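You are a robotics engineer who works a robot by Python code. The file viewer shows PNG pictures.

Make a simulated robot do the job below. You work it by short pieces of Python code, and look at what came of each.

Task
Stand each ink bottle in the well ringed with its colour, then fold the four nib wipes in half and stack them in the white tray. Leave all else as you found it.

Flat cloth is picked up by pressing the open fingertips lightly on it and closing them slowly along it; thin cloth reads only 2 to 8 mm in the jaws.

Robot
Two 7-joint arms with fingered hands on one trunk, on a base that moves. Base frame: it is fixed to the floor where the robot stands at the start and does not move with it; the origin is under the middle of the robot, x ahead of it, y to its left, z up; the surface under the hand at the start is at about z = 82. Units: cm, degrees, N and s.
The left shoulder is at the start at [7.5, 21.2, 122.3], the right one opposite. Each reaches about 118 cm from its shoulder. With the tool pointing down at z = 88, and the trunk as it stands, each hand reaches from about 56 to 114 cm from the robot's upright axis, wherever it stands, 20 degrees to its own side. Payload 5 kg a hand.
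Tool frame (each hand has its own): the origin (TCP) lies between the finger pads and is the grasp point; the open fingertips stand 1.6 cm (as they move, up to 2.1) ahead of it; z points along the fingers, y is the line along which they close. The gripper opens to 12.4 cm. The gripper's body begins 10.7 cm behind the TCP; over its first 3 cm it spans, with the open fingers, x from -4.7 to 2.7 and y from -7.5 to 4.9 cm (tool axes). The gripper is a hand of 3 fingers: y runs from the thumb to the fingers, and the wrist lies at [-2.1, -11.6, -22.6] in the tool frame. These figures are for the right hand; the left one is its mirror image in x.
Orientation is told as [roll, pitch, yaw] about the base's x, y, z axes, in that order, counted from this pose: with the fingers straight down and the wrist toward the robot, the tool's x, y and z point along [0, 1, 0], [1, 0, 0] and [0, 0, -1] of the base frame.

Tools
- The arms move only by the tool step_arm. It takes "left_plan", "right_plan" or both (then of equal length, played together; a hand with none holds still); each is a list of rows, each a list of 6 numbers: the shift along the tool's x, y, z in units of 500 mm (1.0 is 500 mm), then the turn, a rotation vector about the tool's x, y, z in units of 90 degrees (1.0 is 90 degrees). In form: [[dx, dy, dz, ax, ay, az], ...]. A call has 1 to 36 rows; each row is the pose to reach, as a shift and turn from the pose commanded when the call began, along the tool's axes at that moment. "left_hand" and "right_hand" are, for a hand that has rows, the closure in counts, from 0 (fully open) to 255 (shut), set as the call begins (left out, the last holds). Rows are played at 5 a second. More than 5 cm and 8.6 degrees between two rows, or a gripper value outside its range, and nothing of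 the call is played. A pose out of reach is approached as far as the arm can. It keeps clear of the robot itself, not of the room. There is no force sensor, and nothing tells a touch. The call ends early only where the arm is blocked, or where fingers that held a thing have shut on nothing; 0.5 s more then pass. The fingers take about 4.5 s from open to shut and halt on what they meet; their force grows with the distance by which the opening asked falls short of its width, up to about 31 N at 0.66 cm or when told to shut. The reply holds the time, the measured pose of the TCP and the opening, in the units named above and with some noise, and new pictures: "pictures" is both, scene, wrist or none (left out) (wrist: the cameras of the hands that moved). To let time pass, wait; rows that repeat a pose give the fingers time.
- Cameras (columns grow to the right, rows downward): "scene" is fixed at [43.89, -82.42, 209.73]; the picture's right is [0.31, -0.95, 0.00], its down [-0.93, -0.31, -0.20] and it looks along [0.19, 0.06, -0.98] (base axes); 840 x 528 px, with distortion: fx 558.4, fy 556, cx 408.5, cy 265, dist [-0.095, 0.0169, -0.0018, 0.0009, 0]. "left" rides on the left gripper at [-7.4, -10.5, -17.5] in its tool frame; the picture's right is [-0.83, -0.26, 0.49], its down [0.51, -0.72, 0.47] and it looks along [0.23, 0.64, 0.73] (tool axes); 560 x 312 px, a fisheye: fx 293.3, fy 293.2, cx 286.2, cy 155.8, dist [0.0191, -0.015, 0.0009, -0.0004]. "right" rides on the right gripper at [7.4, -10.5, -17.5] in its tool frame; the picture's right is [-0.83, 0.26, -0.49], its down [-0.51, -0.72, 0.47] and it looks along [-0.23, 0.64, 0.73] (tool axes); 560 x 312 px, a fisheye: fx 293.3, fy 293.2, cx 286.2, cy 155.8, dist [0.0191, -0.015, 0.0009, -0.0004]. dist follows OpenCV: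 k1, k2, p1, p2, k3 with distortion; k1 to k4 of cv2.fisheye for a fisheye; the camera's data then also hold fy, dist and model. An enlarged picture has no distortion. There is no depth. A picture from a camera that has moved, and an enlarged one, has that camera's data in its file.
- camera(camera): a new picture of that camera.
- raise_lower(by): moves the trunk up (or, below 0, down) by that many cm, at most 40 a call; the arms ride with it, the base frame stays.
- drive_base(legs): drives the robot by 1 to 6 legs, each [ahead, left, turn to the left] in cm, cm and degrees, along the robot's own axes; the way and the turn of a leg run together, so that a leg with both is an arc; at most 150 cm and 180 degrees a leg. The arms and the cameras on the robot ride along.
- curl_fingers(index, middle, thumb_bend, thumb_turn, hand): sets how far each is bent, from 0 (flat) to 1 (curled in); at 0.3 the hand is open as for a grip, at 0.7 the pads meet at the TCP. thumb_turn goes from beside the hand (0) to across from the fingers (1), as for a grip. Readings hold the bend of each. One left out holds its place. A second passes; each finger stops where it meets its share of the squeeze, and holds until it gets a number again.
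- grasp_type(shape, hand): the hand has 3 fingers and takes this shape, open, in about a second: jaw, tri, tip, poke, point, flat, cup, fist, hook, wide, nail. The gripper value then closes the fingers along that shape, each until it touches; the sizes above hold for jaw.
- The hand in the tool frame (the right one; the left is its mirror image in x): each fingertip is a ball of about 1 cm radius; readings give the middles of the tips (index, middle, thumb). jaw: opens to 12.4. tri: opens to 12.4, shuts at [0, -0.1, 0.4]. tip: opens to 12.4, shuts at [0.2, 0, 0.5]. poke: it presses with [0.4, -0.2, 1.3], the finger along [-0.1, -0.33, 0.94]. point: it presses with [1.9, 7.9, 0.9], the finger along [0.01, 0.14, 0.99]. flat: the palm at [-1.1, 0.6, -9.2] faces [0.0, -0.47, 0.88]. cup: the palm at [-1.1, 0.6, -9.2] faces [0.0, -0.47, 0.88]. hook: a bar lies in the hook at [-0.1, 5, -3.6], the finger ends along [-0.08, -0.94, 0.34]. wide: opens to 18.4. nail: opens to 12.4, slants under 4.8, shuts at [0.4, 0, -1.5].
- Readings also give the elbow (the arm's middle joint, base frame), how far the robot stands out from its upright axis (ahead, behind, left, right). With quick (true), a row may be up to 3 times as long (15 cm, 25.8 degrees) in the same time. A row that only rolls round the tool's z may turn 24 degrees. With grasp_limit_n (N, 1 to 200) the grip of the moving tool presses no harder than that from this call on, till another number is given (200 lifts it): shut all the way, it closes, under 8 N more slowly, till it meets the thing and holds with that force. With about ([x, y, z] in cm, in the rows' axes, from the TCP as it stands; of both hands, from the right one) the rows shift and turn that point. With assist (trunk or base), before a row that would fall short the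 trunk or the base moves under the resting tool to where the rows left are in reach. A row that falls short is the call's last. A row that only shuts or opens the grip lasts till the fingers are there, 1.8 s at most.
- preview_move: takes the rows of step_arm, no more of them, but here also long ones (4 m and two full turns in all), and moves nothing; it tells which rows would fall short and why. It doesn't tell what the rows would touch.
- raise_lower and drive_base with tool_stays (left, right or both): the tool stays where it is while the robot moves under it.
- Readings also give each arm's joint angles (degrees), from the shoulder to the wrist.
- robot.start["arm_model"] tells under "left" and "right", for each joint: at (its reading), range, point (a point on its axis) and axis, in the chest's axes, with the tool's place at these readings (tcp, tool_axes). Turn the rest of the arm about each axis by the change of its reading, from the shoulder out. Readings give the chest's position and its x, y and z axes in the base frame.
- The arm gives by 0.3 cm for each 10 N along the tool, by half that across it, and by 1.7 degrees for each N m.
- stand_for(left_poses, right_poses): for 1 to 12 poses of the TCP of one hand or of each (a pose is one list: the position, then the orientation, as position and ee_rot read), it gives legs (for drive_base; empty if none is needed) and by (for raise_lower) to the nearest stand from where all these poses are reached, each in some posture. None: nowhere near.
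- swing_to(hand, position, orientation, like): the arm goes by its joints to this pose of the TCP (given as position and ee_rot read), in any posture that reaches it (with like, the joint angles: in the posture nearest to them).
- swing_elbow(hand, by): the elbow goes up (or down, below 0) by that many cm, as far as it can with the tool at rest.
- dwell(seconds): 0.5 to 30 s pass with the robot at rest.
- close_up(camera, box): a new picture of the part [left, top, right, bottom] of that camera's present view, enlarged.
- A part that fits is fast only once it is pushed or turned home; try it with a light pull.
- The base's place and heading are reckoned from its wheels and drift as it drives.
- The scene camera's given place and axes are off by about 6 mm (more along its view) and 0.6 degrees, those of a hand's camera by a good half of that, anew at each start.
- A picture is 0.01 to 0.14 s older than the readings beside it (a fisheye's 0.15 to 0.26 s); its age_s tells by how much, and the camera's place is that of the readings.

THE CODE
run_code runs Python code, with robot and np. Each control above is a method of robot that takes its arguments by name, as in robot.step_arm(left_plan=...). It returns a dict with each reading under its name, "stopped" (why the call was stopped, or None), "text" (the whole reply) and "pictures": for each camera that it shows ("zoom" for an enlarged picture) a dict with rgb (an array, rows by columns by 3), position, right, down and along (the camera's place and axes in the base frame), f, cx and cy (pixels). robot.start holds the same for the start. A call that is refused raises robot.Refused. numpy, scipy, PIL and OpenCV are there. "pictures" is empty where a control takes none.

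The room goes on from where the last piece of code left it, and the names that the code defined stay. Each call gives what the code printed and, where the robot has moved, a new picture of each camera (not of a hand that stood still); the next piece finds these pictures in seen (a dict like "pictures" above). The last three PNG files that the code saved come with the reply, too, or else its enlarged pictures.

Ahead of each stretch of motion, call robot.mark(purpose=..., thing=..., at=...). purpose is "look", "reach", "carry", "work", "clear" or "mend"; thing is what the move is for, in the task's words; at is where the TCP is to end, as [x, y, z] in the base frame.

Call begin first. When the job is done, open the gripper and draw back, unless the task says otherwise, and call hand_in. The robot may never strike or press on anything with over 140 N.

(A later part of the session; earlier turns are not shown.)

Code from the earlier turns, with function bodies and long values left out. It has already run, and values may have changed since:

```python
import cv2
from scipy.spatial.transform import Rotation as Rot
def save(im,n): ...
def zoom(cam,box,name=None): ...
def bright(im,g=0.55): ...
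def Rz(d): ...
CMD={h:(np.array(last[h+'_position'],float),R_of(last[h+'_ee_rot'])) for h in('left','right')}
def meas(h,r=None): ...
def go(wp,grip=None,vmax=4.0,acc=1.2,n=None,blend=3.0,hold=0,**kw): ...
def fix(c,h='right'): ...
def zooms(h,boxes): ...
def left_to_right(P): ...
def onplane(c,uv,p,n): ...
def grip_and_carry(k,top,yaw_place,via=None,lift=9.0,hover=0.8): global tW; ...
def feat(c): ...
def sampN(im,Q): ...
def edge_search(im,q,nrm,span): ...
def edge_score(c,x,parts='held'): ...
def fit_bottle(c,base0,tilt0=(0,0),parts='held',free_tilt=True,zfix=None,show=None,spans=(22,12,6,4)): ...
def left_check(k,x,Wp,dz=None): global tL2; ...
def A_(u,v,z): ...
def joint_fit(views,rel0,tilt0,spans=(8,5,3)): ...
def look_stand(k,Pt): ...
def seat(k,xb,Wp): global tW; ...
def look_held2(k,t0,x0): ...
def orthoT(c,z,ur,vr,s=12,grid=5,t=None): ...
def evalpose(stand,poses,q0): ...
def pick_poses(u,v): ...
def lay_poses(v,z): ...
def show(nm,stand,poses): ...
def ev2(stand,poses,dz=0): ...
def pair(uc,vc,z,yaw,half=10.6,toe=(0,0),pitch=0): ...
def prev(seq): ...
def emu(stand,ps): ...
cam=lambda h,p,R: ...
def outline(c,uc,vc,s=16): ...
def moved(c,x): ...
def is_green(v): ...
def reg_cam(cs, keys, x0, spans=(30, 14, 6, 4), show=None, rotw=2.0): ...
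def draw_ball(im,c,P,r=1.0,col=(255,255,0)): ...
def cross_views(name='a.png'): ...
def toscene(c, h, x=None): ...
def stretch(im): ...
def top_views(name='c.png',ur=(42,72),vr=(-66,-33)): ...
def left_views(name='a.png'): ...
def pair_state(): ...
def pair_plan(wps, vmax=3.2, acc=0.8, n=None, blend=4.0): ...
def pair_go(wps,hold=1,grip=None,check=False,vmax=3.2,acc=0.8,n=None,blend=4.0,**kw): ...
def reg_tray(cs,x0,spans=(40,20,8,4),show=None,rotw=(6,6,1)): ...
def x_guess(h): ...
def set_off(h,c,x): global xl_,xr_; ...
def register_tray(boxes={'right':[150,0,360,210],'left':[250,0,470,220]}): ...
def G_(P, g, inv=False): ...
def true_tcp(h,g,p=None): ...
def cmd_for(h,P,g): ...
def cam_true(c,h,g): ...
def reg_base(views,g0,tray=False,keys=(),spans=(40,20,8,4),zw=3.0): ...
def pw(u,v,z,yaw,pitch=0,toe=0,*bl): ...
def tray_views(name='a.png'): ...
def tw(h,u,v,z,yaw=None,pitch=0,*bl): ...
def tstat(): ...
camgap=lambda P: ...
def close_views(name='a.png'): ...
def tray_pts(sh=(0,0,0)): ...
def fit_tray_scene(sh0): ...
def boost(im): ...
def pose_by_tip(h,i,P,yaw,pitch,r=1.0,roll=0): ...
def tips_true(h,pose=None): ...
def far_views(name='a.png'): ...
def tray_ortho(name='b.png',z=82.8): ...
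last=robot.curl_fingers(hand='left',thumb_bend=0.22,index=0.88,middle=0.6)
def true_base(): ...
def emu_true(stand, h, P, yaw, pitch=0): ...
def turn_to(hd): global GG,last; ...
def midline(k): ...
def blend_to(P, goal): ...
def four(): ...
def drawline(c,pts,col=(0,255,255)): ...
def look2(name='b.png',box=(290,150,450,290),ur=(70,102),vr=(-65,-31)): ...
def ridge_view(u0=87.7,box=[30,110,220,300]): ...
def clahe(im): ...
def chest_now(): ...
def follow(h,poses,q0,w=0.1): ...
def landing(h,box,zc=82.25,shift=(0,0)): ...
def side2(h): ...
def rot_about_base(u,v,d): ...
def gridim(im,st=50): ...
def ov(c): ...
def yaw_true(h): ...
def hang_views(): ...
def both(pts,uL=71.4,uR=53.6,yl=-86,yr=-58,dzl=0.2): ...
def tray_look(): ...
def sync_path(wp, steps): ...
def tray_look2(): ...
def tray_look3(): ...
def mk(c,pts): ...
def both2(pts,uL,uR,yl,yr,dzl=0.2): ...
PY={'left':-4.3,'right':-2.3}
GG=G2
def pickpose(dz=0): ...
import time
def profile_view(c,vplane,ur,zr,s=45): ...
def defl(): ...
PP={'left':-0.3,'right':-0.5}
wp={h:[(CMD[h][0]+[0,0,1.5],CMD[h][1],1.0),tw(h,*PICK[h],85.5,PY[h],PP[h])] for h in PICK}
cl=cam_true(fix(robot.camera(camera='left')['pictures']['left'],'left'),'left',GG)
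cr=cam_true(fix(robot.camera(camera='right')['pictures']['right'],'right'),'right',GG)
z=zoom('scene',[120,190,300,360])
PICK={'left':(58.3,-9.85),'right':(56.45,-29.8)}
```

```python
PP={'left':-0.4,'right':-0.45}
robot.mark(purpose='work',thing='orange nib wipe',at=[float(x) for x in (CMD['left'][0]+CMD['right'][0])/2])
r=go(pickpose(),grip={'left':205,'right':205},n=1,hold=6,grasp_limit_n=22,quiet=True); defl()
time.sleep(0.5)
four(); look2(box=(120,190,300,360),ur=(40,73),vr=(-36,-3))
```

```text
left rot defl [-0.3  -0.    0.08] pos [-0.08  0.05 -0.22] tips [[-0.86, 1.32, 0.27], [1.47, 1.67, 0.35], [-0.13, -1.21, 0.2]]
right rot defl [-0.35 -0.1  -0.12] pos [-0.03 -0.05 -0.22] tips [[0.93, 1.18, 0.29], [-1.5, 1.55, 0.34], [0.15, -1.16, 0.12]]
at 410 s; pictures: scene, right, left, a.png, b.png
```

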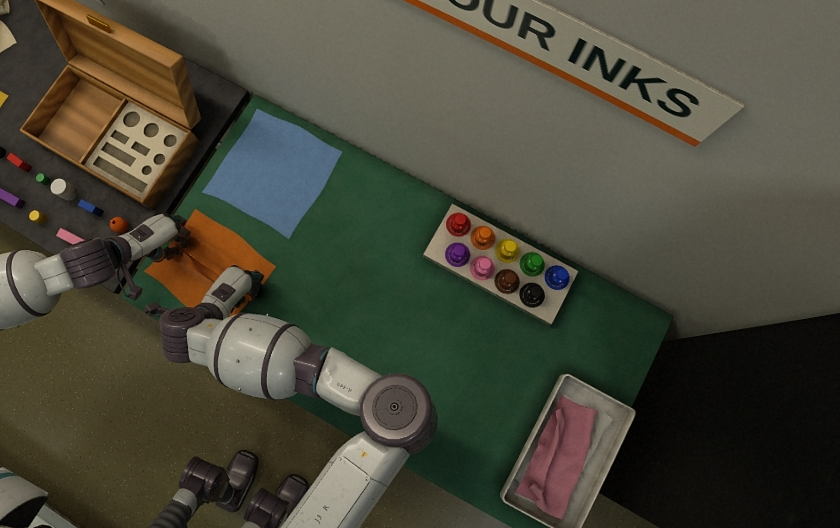

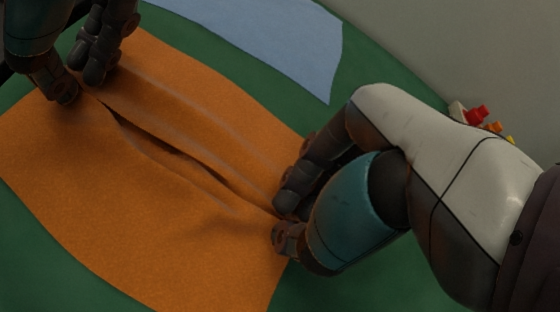

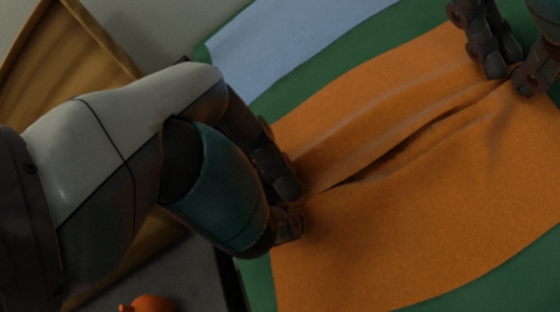

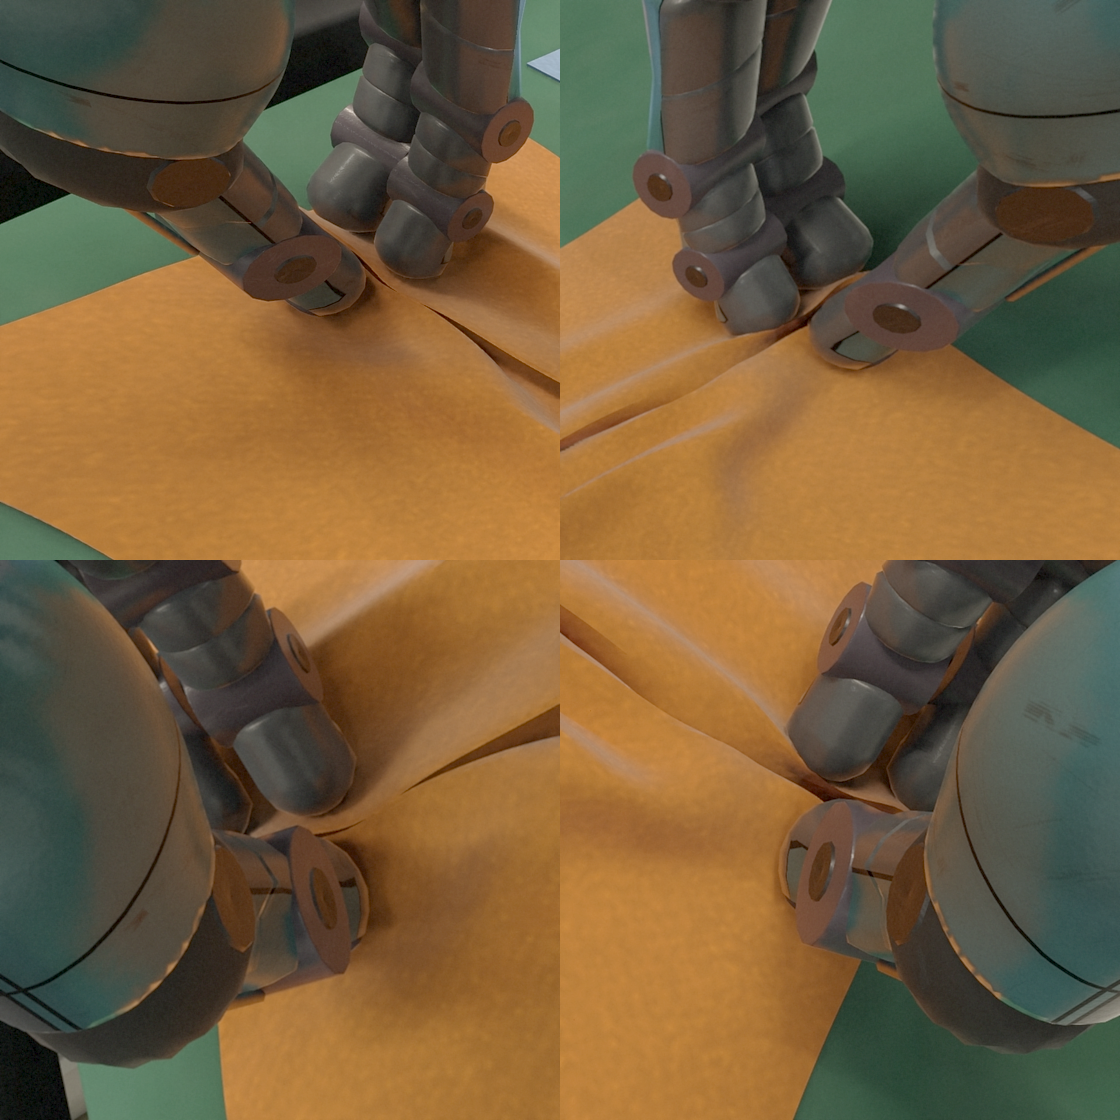

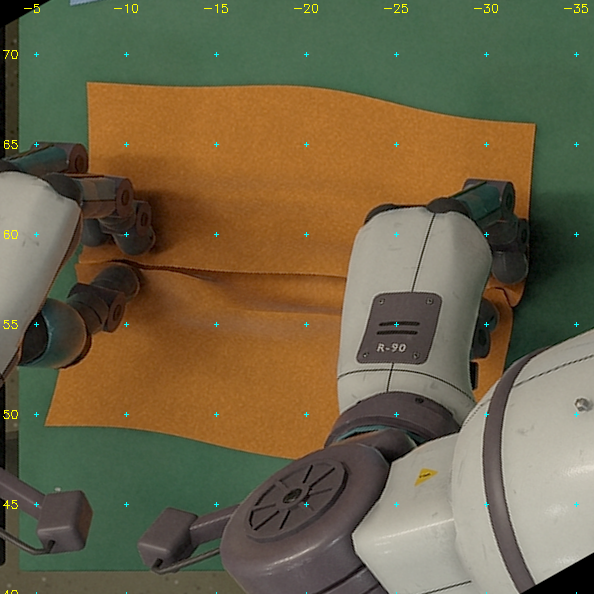

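```python
za,=zooms('right',[[45,55,125,135]]); zb,=zooms('left',[[465,40,545,120]])
zs1=zoom('scene',[160,215,220,275]); zs2=zoom('scene',[215,255,275,315])
f=lambda c:cv2.resize(bright(c['rgb'],.6),(640,640),interpolation=cv2.INTER_CUBIC)
save(np.vstack([np.hstack([f(za),f(zb)]),np.hstack([f(zs1),f(zs2)])]),'a.png')
zc,=zooms('right',[[60,60,320,280]]); zd,=zooms('left',[[270,40,540,260]])
save(np.hstack([cv2.resize(bright(c['rgb'],.6),(760,640),interpolation=cv2.INTER_CUBIC) for c in (zc,zd)]),'b.png')
print(last['left_opening'] if 'left_opening' in last else [k for k in last])
```

```text
['stopped', 'text', 'time_s', 'left_position', 'left_ee_rot', 'left_grip_width', 'left_shape', 'left_bend', 'left_fingertips', 'left_joint angles', 'left_elbow', 'right_position', 'right_ee_rot', 'right_grip_width', 'right_shape', 'right_bend', 'right_fingertips', 'right_joint angles', 'right_elbow', "left joints allow a turn about the tool's z of", "right joints allow a turn about the tool's z of", 'trunk travel left (down, up)', 'robot x, y, heading', 'stands out', 'chest position', 'chest axes', 'pictures']
at 410 s; pictures: a.png, b.png
```

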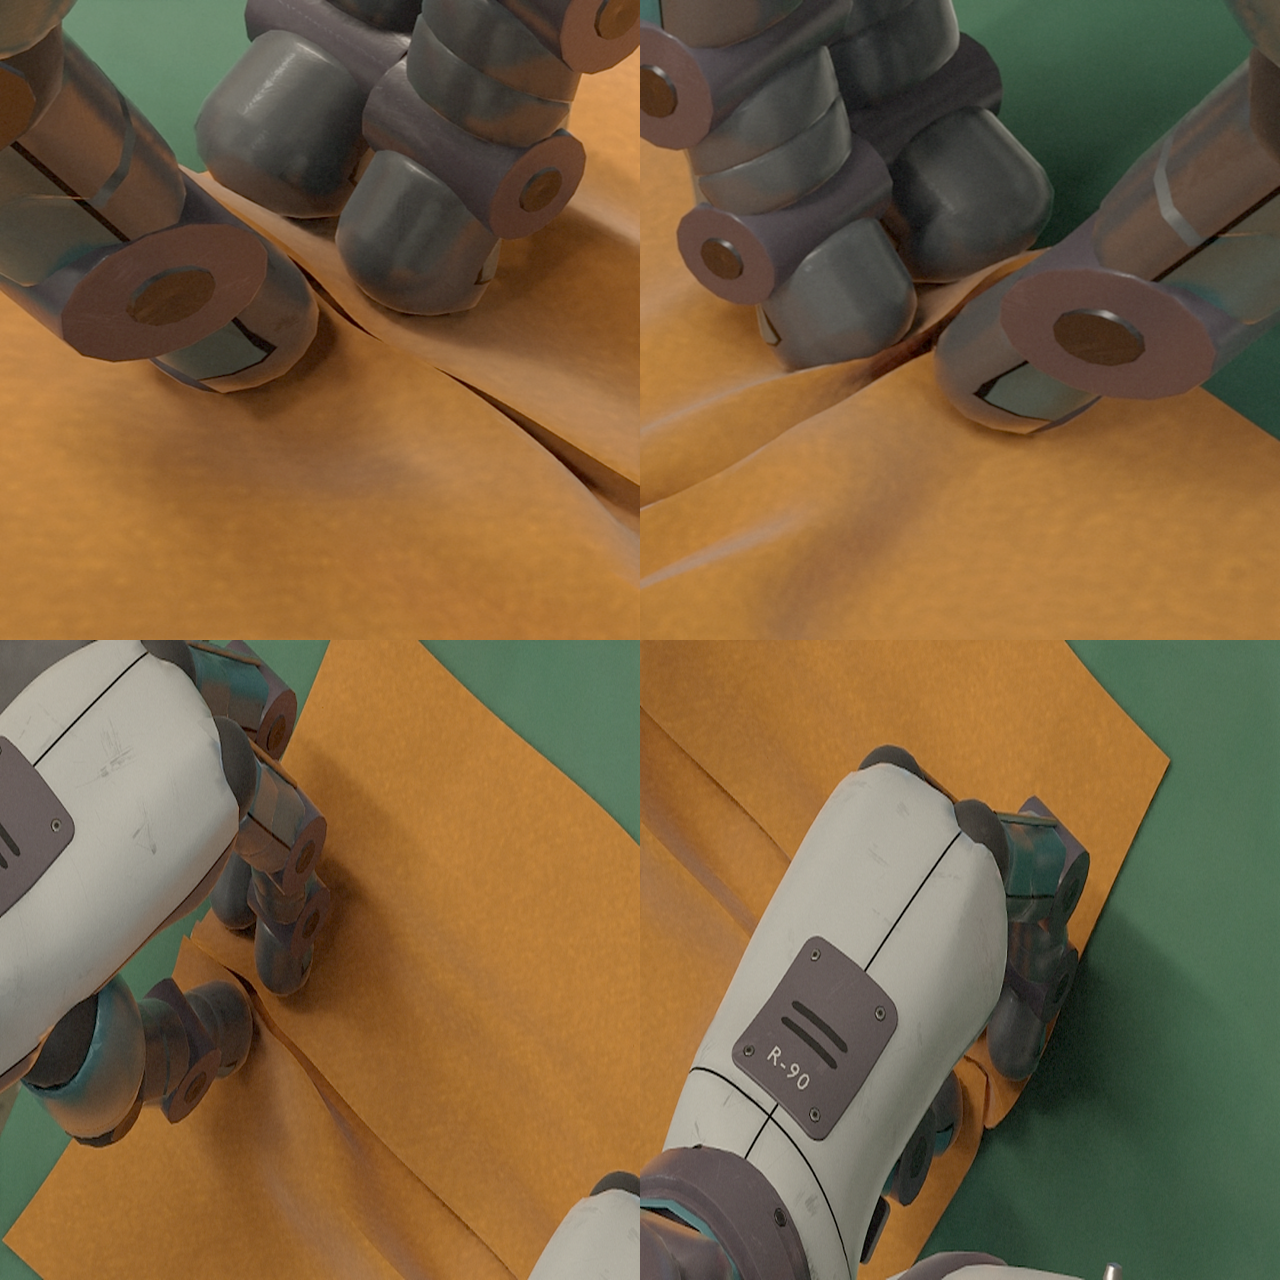

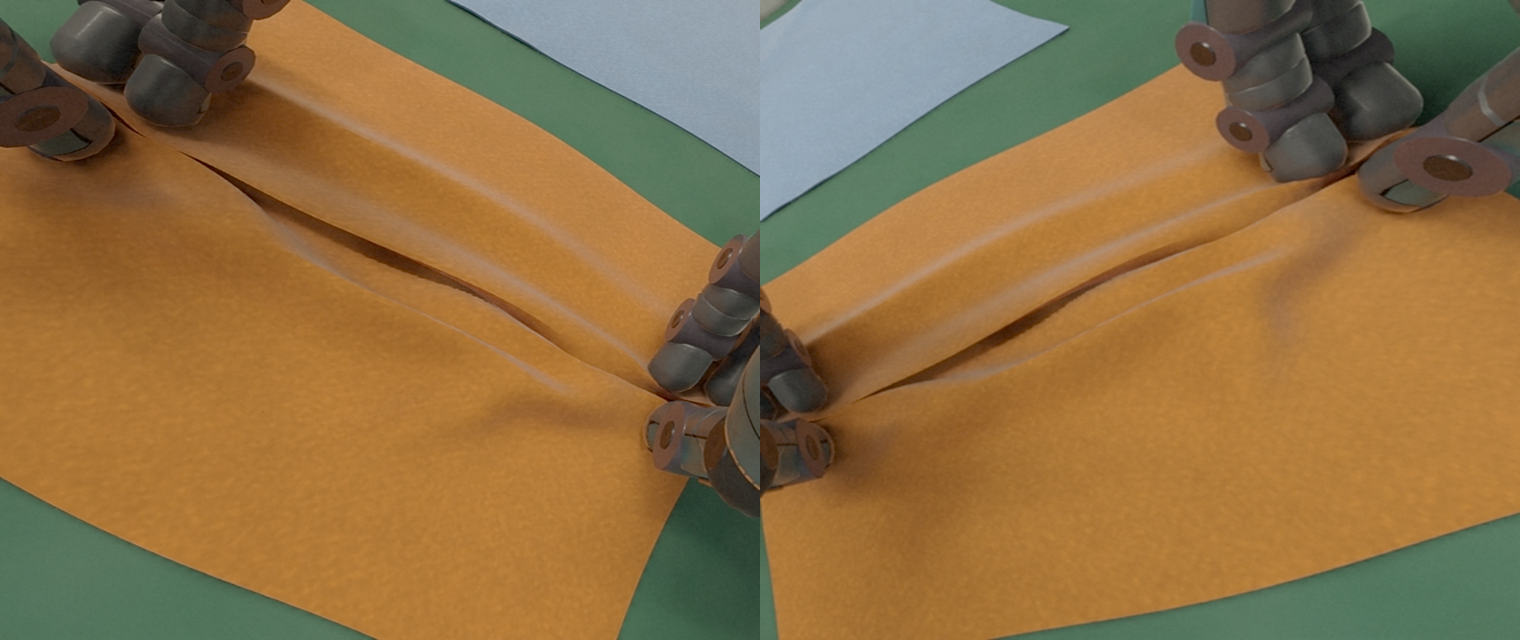

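```python
print({k:last[k] for k in last if 'bend' in k or 'width' in k or 'shape' in k})
robot.mark(purpose='mend',thing='orange nib wipe',at=[float(x) for x in (CMD['left'][0]+CMD['right'][0])/2])
ZP={'left':83.68,'right':83.62}
r=go(pickpose(),grip={'left':154,'right':154},n=1,hold=6,grasp_limit_n=22,quiet=True); defl()
print({k:last[k] for k in last if 'bend' in k or 'width' in k or 'shape' in k})
time.sleep(0.5)
def mid2(name='a.png'):
    zc,=zooms('right',[[10,30,320,290]]); zd,=zooms('left',[[260,20,560,272]])
    save(np.hstack([cv2.resize(bright(c['rgb'],.6),(760,640),interpolation=cv2.INTER_CUBIC) for c in (zc,zd)]),name)
mid2(); look2(box=(120,190,300,360),ur=(40,73),vr=(-36,-3))
```

```text
{'left_grip_width': 1.56, 'left_shape': 'jaw', 'left_bend': [0.7, 0.66, 0.66, 1.0], 'right_grip_width': 1.57, 'right_shape': 'jaw', 'right_bend': [0.7, 0.68, 0.66, 1.0]}
left rot defl [-0.3  -0.    0.18] pos [-0.07  0.1  -0.28] tips [[-0.79, 2.49, 0.49], [1.55, 2.88, 0.38], [-0.02, -1.99, 0.29]]
right rot defl [-0.45 -0.1  -0.12] pos [-0.05  0.13 -0.25] tips [[0.79, 2.64, 0.5], [-1.55, 2.82, 0.33], [0.13, -1.75, 0.21]]
{'left_grip_width': 3.27, 'left_shape': 'jaw', 'left_bend': [0.6, 0.58, 0.62, 1.0], 'right_grip_width': 3.08, 'right_shape': 'jaw', 'right_bend': [0.59, 0.58, 0.63, 1.0]}
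at 413 s; pictures: scene, right, left, a.png, b.png
```

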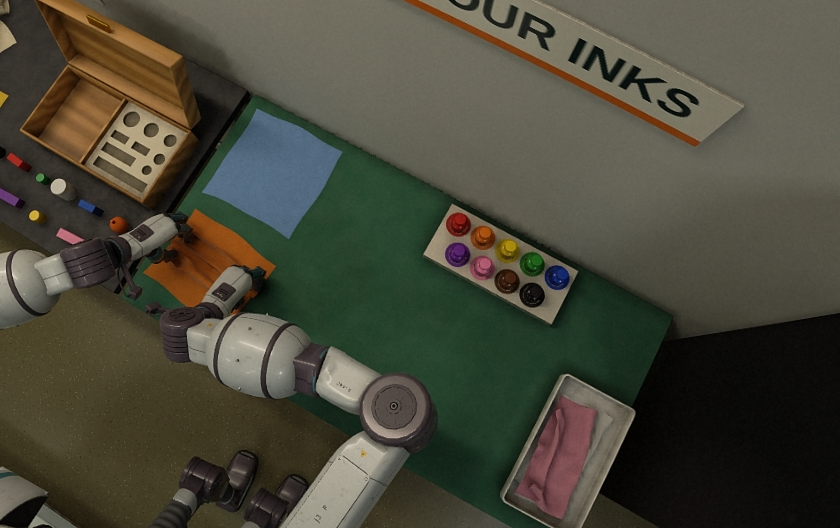

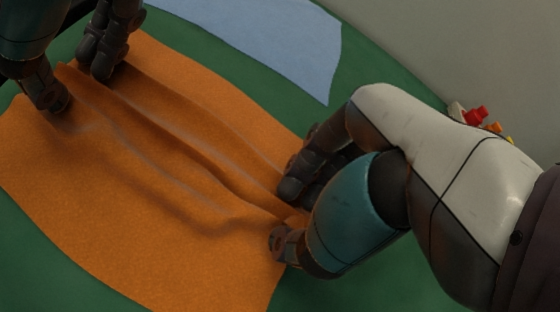

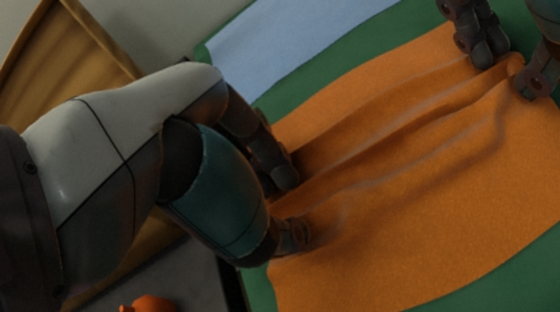

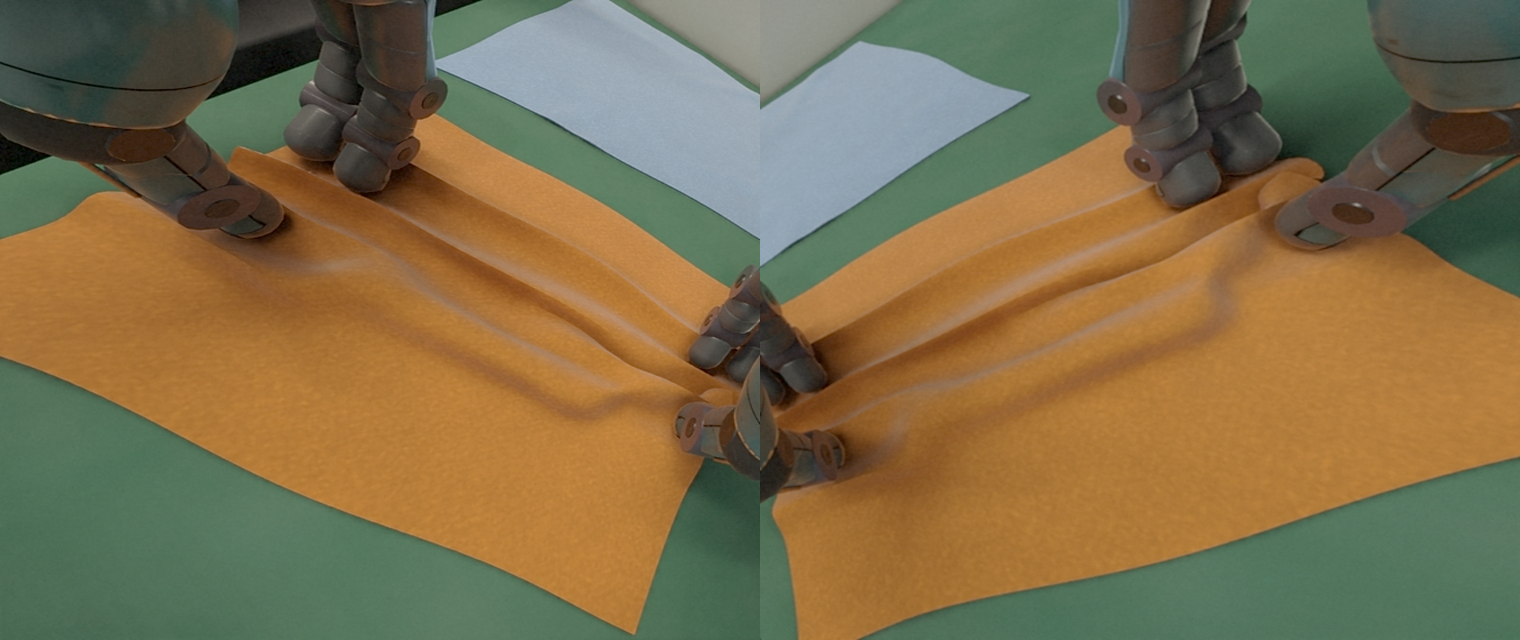

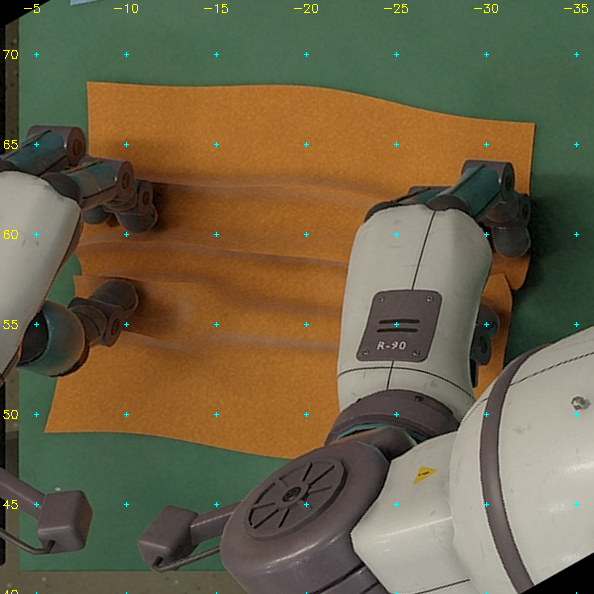

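```python
r=go(pickpose(),grip={'left':128,'right':126},n=1,hold=4,grasp_limit_n=22,quiet=True); defl()
time.sleep(0.5)
mid2(); look2(box=(120,190,300,360),ur=(40,73),vr=(-36,-3))
```

```text
left rot defl [-0.3  -0.1   0.08] pos [-0.05  0.02 -0.24] tips [[-0.81, 2.7, 0.42], [1.45, 3.1, 0.41], [-0.13, -2.12, 0.15]]
right rot defl [ 0.05 -0.1  -0.12] pos [-0.04 -0.14 -0.27] tips [[0.93, 3.11, 0.52], [-1.61, 3.71, 0.39], [-0.07, -3.49, 0.24]]
at 415 s; pictures: scene, right, left, a.png, b.png
```

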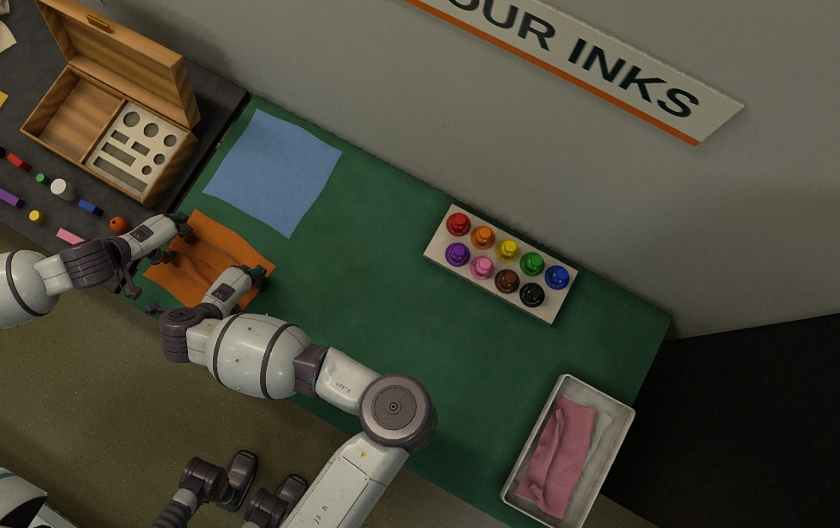

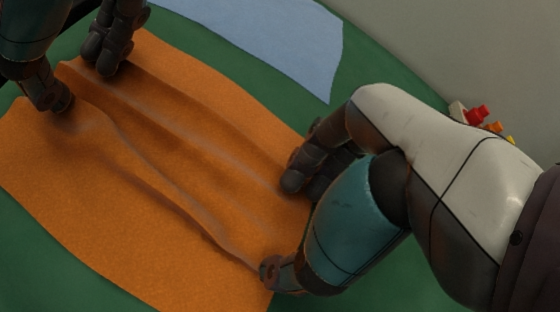

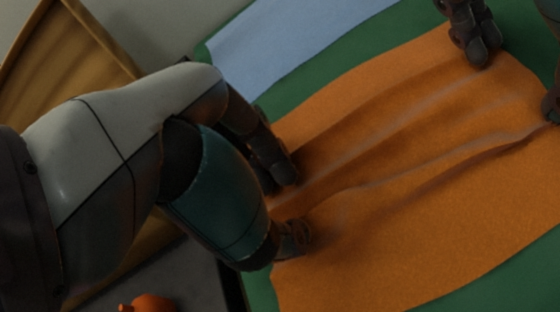

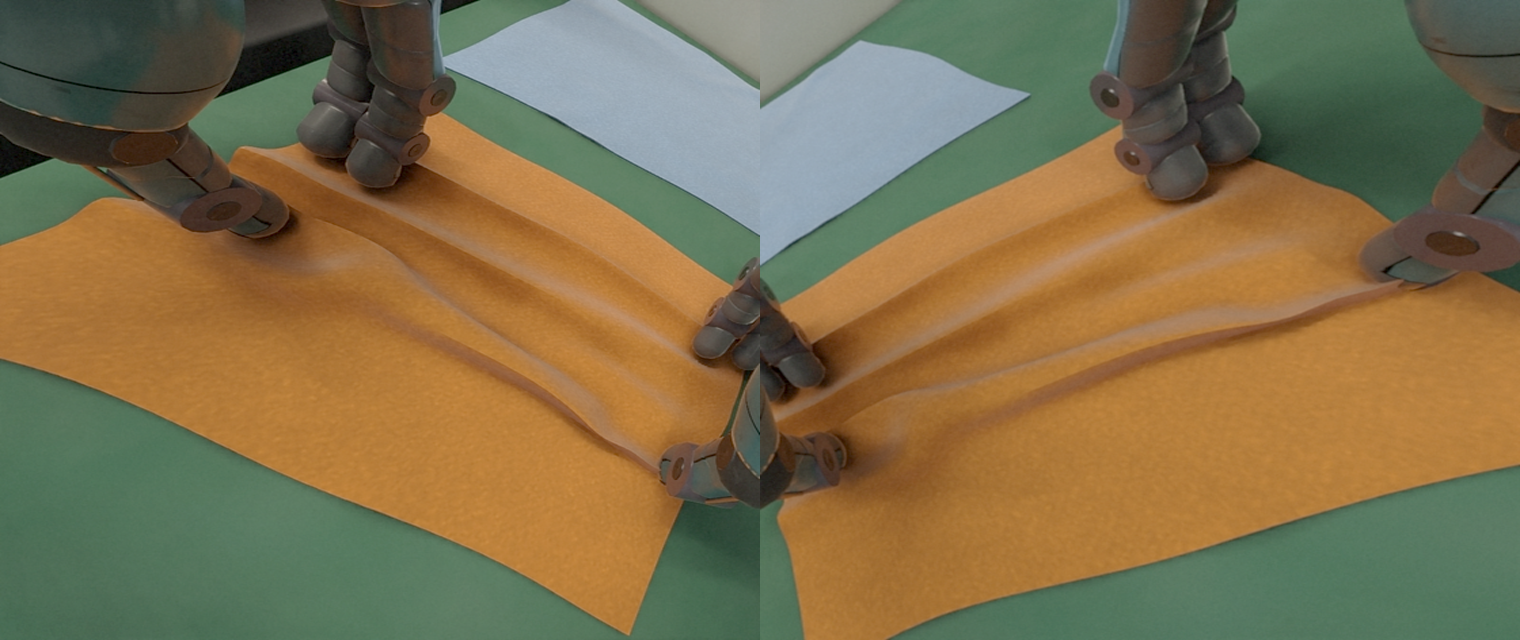

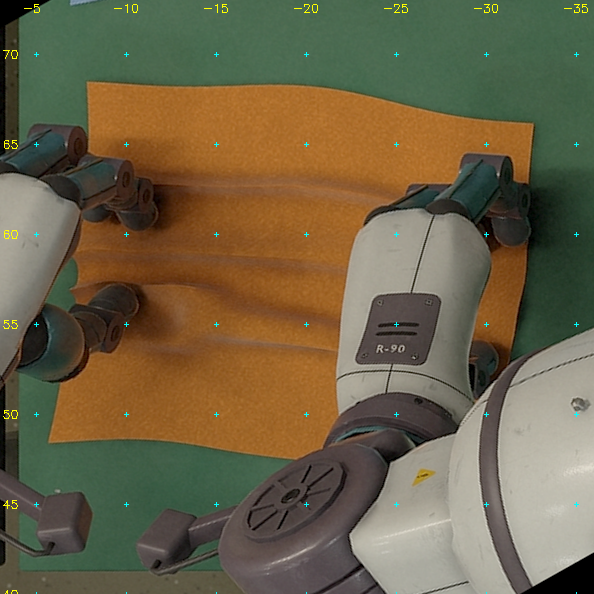

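```python
za,=zooms('right',[[25,45,135,155]]); zb,=zooms('left',[[450,25,560,135]])
zs1=zoom('scene',[150,210,225,285]); zc,=zooms('left',[[230,150,350,290]])
f=lambda c:cv2.resize(bright(c['rgb'],.6),(640,640),interpolation=cv2.INTER_CUBIC)
save(np.vstack([np.hstack([f(za),f(zb)]),np.hstack([f(zs1),f(zc)])]),'a.png')
```

```text
at 415 s; pictures: a.png
```

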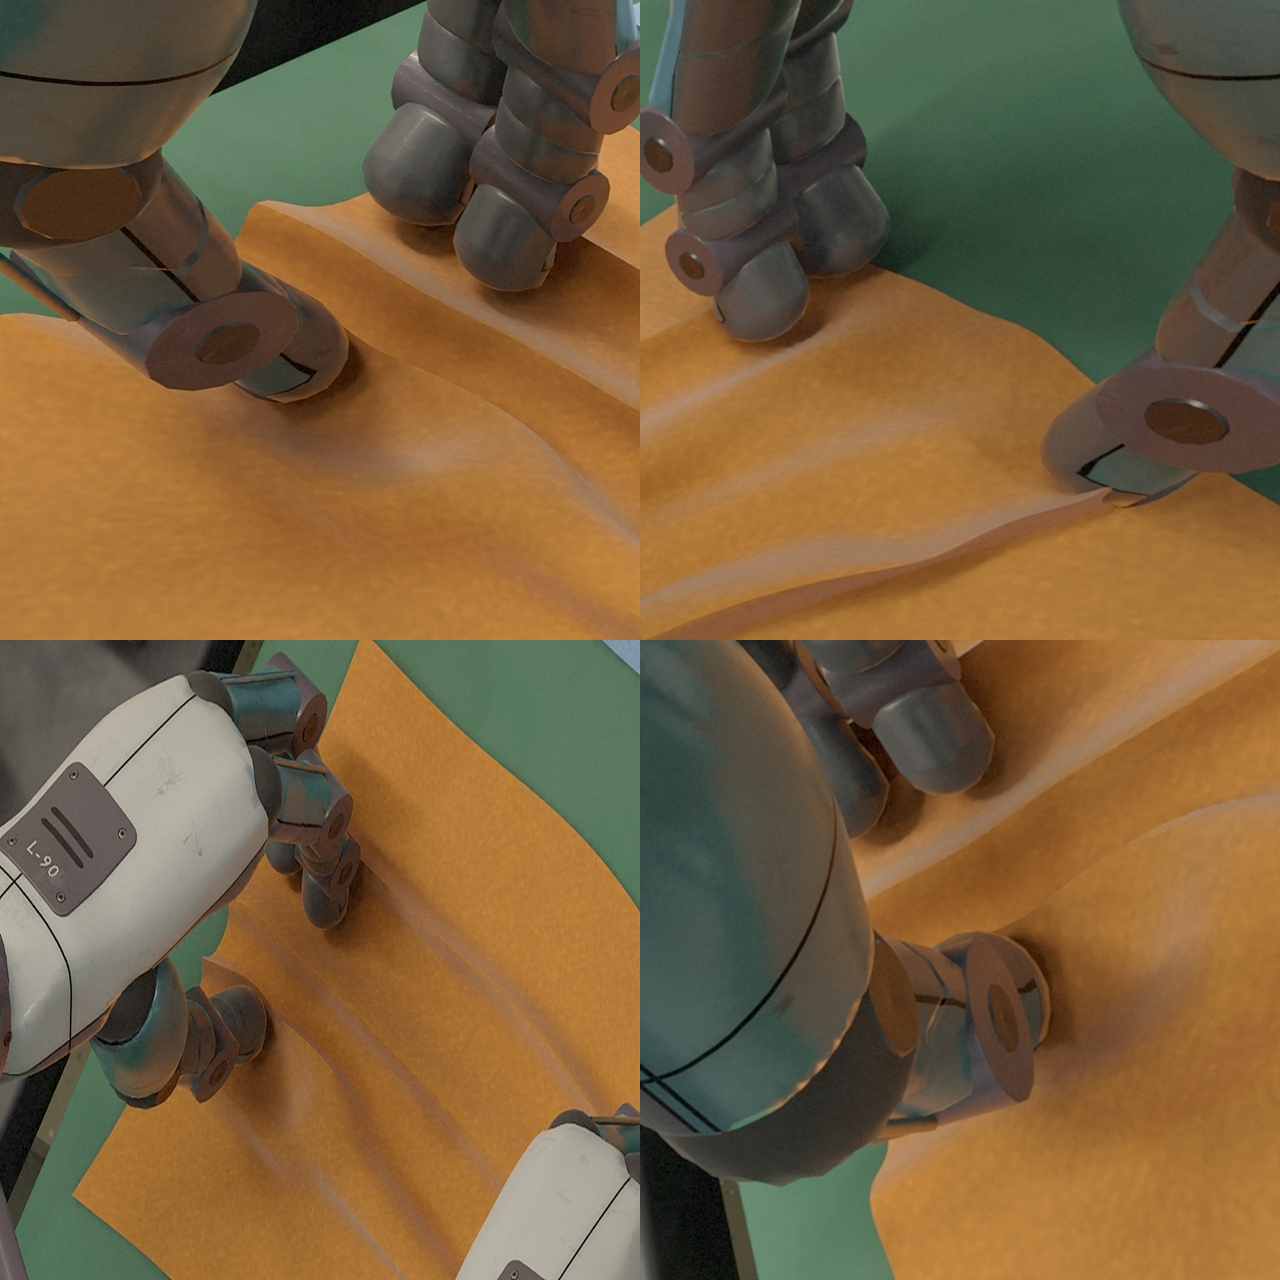

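```python
robot.mark(purpose='work',thing='orange nib wipe',at=[float(x) for x in (CMD['left'][0]+CMD['right'][0])/2])
for g in (160,172):
    r=go(pickpose(),grip={'left':g,'right':g},n=1,hold=1,grasp_limit_n=22,quiet=True)
defl(); time.sleep(0.5)
def four2():
    za,=zooms('right',[[25,45,135,155]]); zb,=zooms('left',[[450,25,560,135]])
    f=lambda c:cv2.resize(bright(c['rgb'],.6),(640,640),interpolation=cv2.INTER_CUBIC)
    save(np.hstack([f(za),f(zb)]),'b.png')
four2(); mid2()
```

```text
left rot defl [-0.3  -0.    0.18] pos [-0.06  0.03 -0.3 ] tips [[-0.79, 2.13, 0.5], [1.51, 2.29, 0.48], [0.04, -1.99, 0.27]]
right rot defl [ 0.05 -0.1  -0.12] pos [-0.06 -0.17 -0.23] tips [[0.89, 2.4, 0.4], [-1.45, 2.77, 0.42], [0.06, -2.31, 0.14]]
at 419 s; pictures: scene, right, left, b.png, a.png
```

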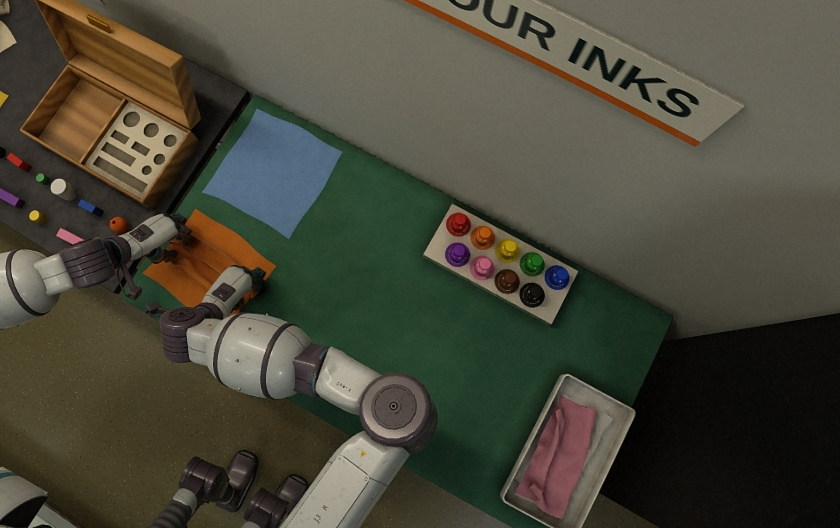

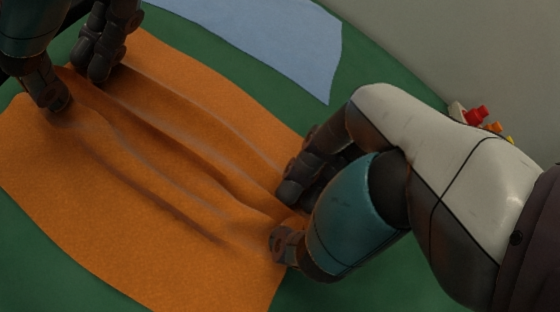

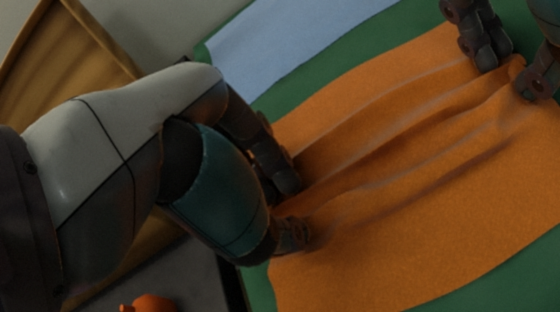

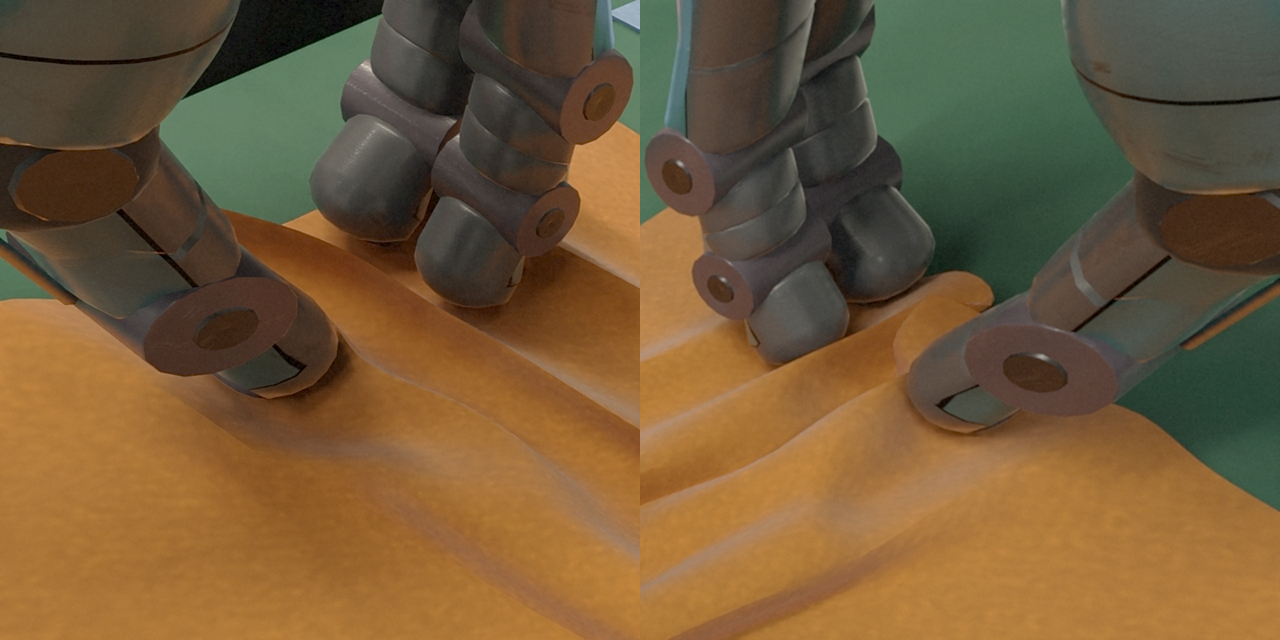

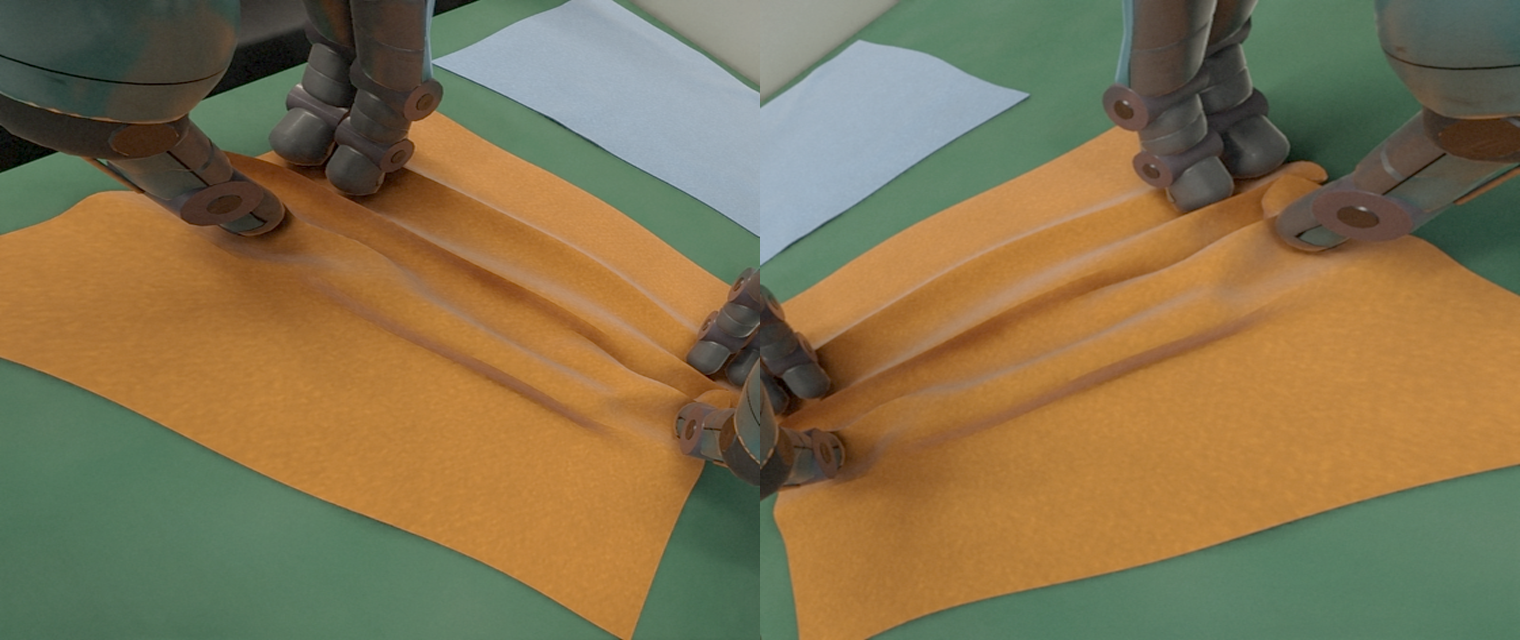

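```python
D0={'left':(63.9,-10.1),'right':(61.7,-30.0)}; DD={'left':3.8,'right':4.6}
wp={h:[(CMD[h][0]+[0,0,2.6],CMD[h][1],1.2),tw(h,D0[h][0],D0[h][1],86.2,PY[h],-0.6,1.2),tw(h,D0[h][0],D0[h][1],ZP[h]+0.04,PY[h],-0.6)] for h in D0}
robot.mark(purpose='mend',thing='orange nib wipe',at=[float(x) for x in (wp['left'][-1][0]+wp['right'][-1][0])/2])
r=go(wp,grip={'left':172,'right':172},vmax=1.8,acc=0.6,hold=1,quiet=True); defl()
mid2(); look2(box=(120,170,320,360),ur=(42,77),vr=(-36,-3))
```

```text
left rot defl [ 0.2  -0.1   0.08] pos [-0.1  -0.01 -0.3 ] tips [[-0.76, 3.02, 0.53], [1.61, 2.91, 0.4], [0.06, -3.09, 0.32]]
right rot defl [ 0.1  -0.1  -0.12] pos [-0.   -0.08 -0.31] tips [[0.85, 3.03, 0.45], [-1.44, 2.97, 0.4], [0.08, -3.03, 0.49]]
at 421 s; pictures: scene, right, left, a.png, b.png
```

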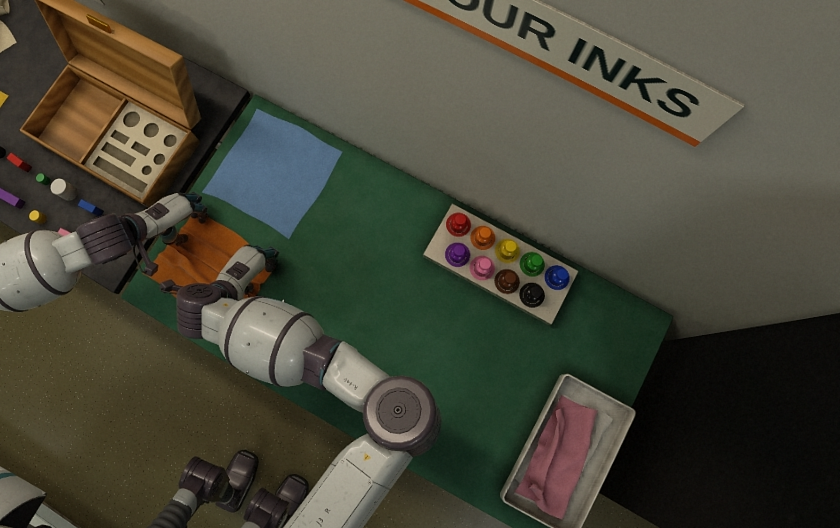

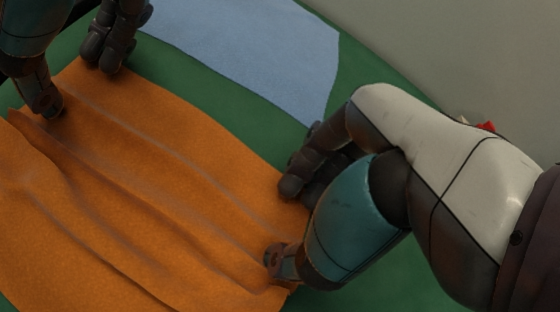

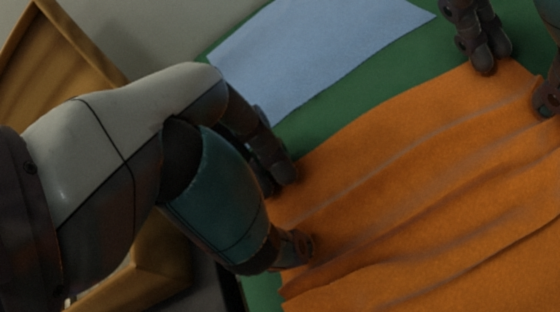

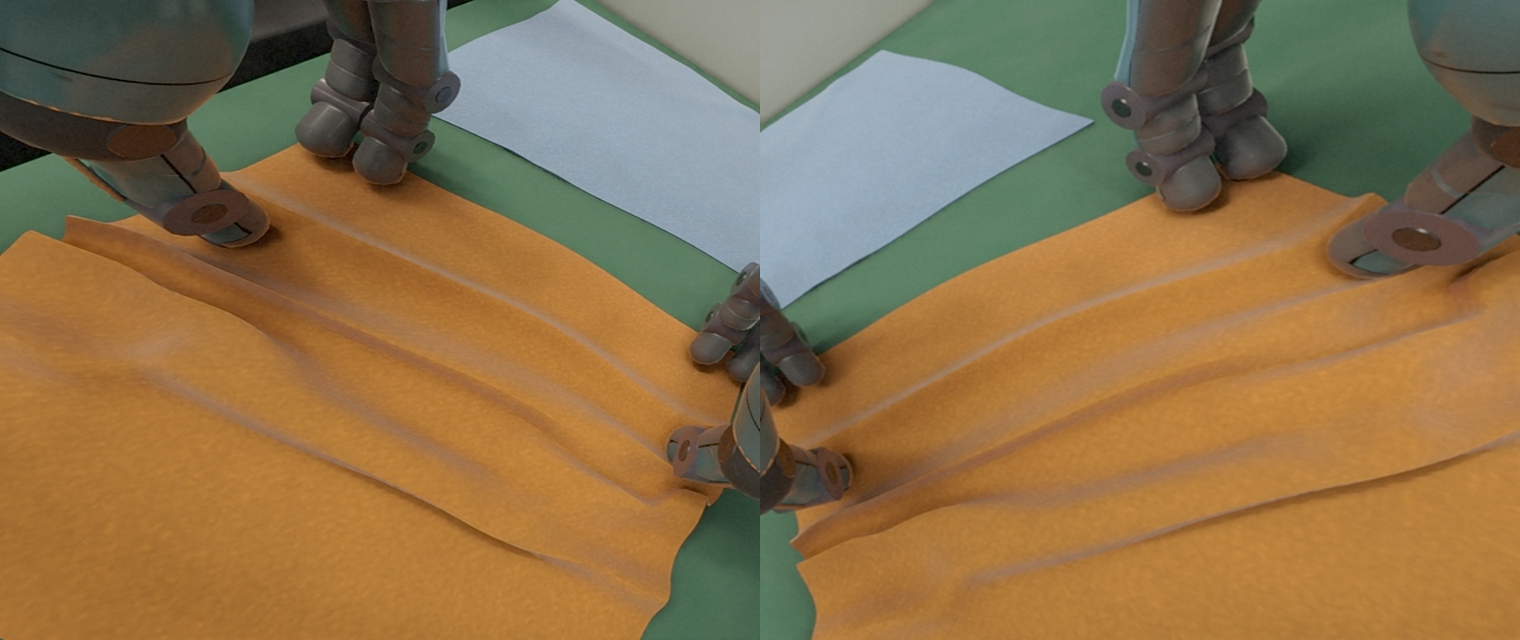

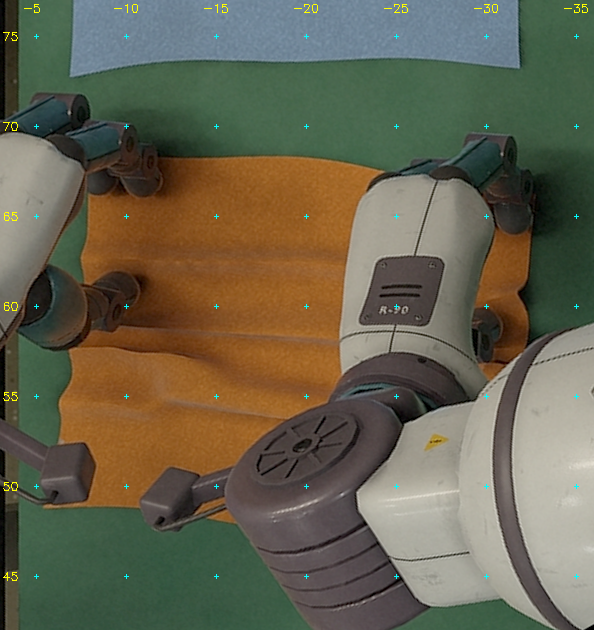

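```python
DD={'left':3.9,'right':5.0}
wp={h:[tw(h,D0[h][0]+DD[h],D0[h][1],ZP[h]+0.04,PY[h],-0.3)] for h in D0}
robot.mark(purpose='mend',thing='orange nib wipe',at=[float(x) for x in (wp['left'][-1][0]+wp['right'][-1][0])/2])
r=go(wp,vmax=1.0,acc=0.4,hold=1,quiet=True); defl()
time.sleep(0.5); mid2(); look2(box=(120,170,320,360),ur=(42,77),vr=(-36,-3))
```

```text
left rot defl [-0.4  -0.1   0.08] pos [-0.1  -0.1  -0.31] tips [[-0.79, 2.89, 0.53], [1.64, 2.93, 0.51], [-0.03, -2.97, 0.31]]
right rot defl [-0.   -0.2  -0.12] pos [-0.07 -0.2  -0.28] tips [[0.85, 3.03, 0.45], [-1.44, 2.97, 0.4], [0.08, -3.03, 0.49]]
at 423 s; pictures: scene, right, left, a.png, b.png
```

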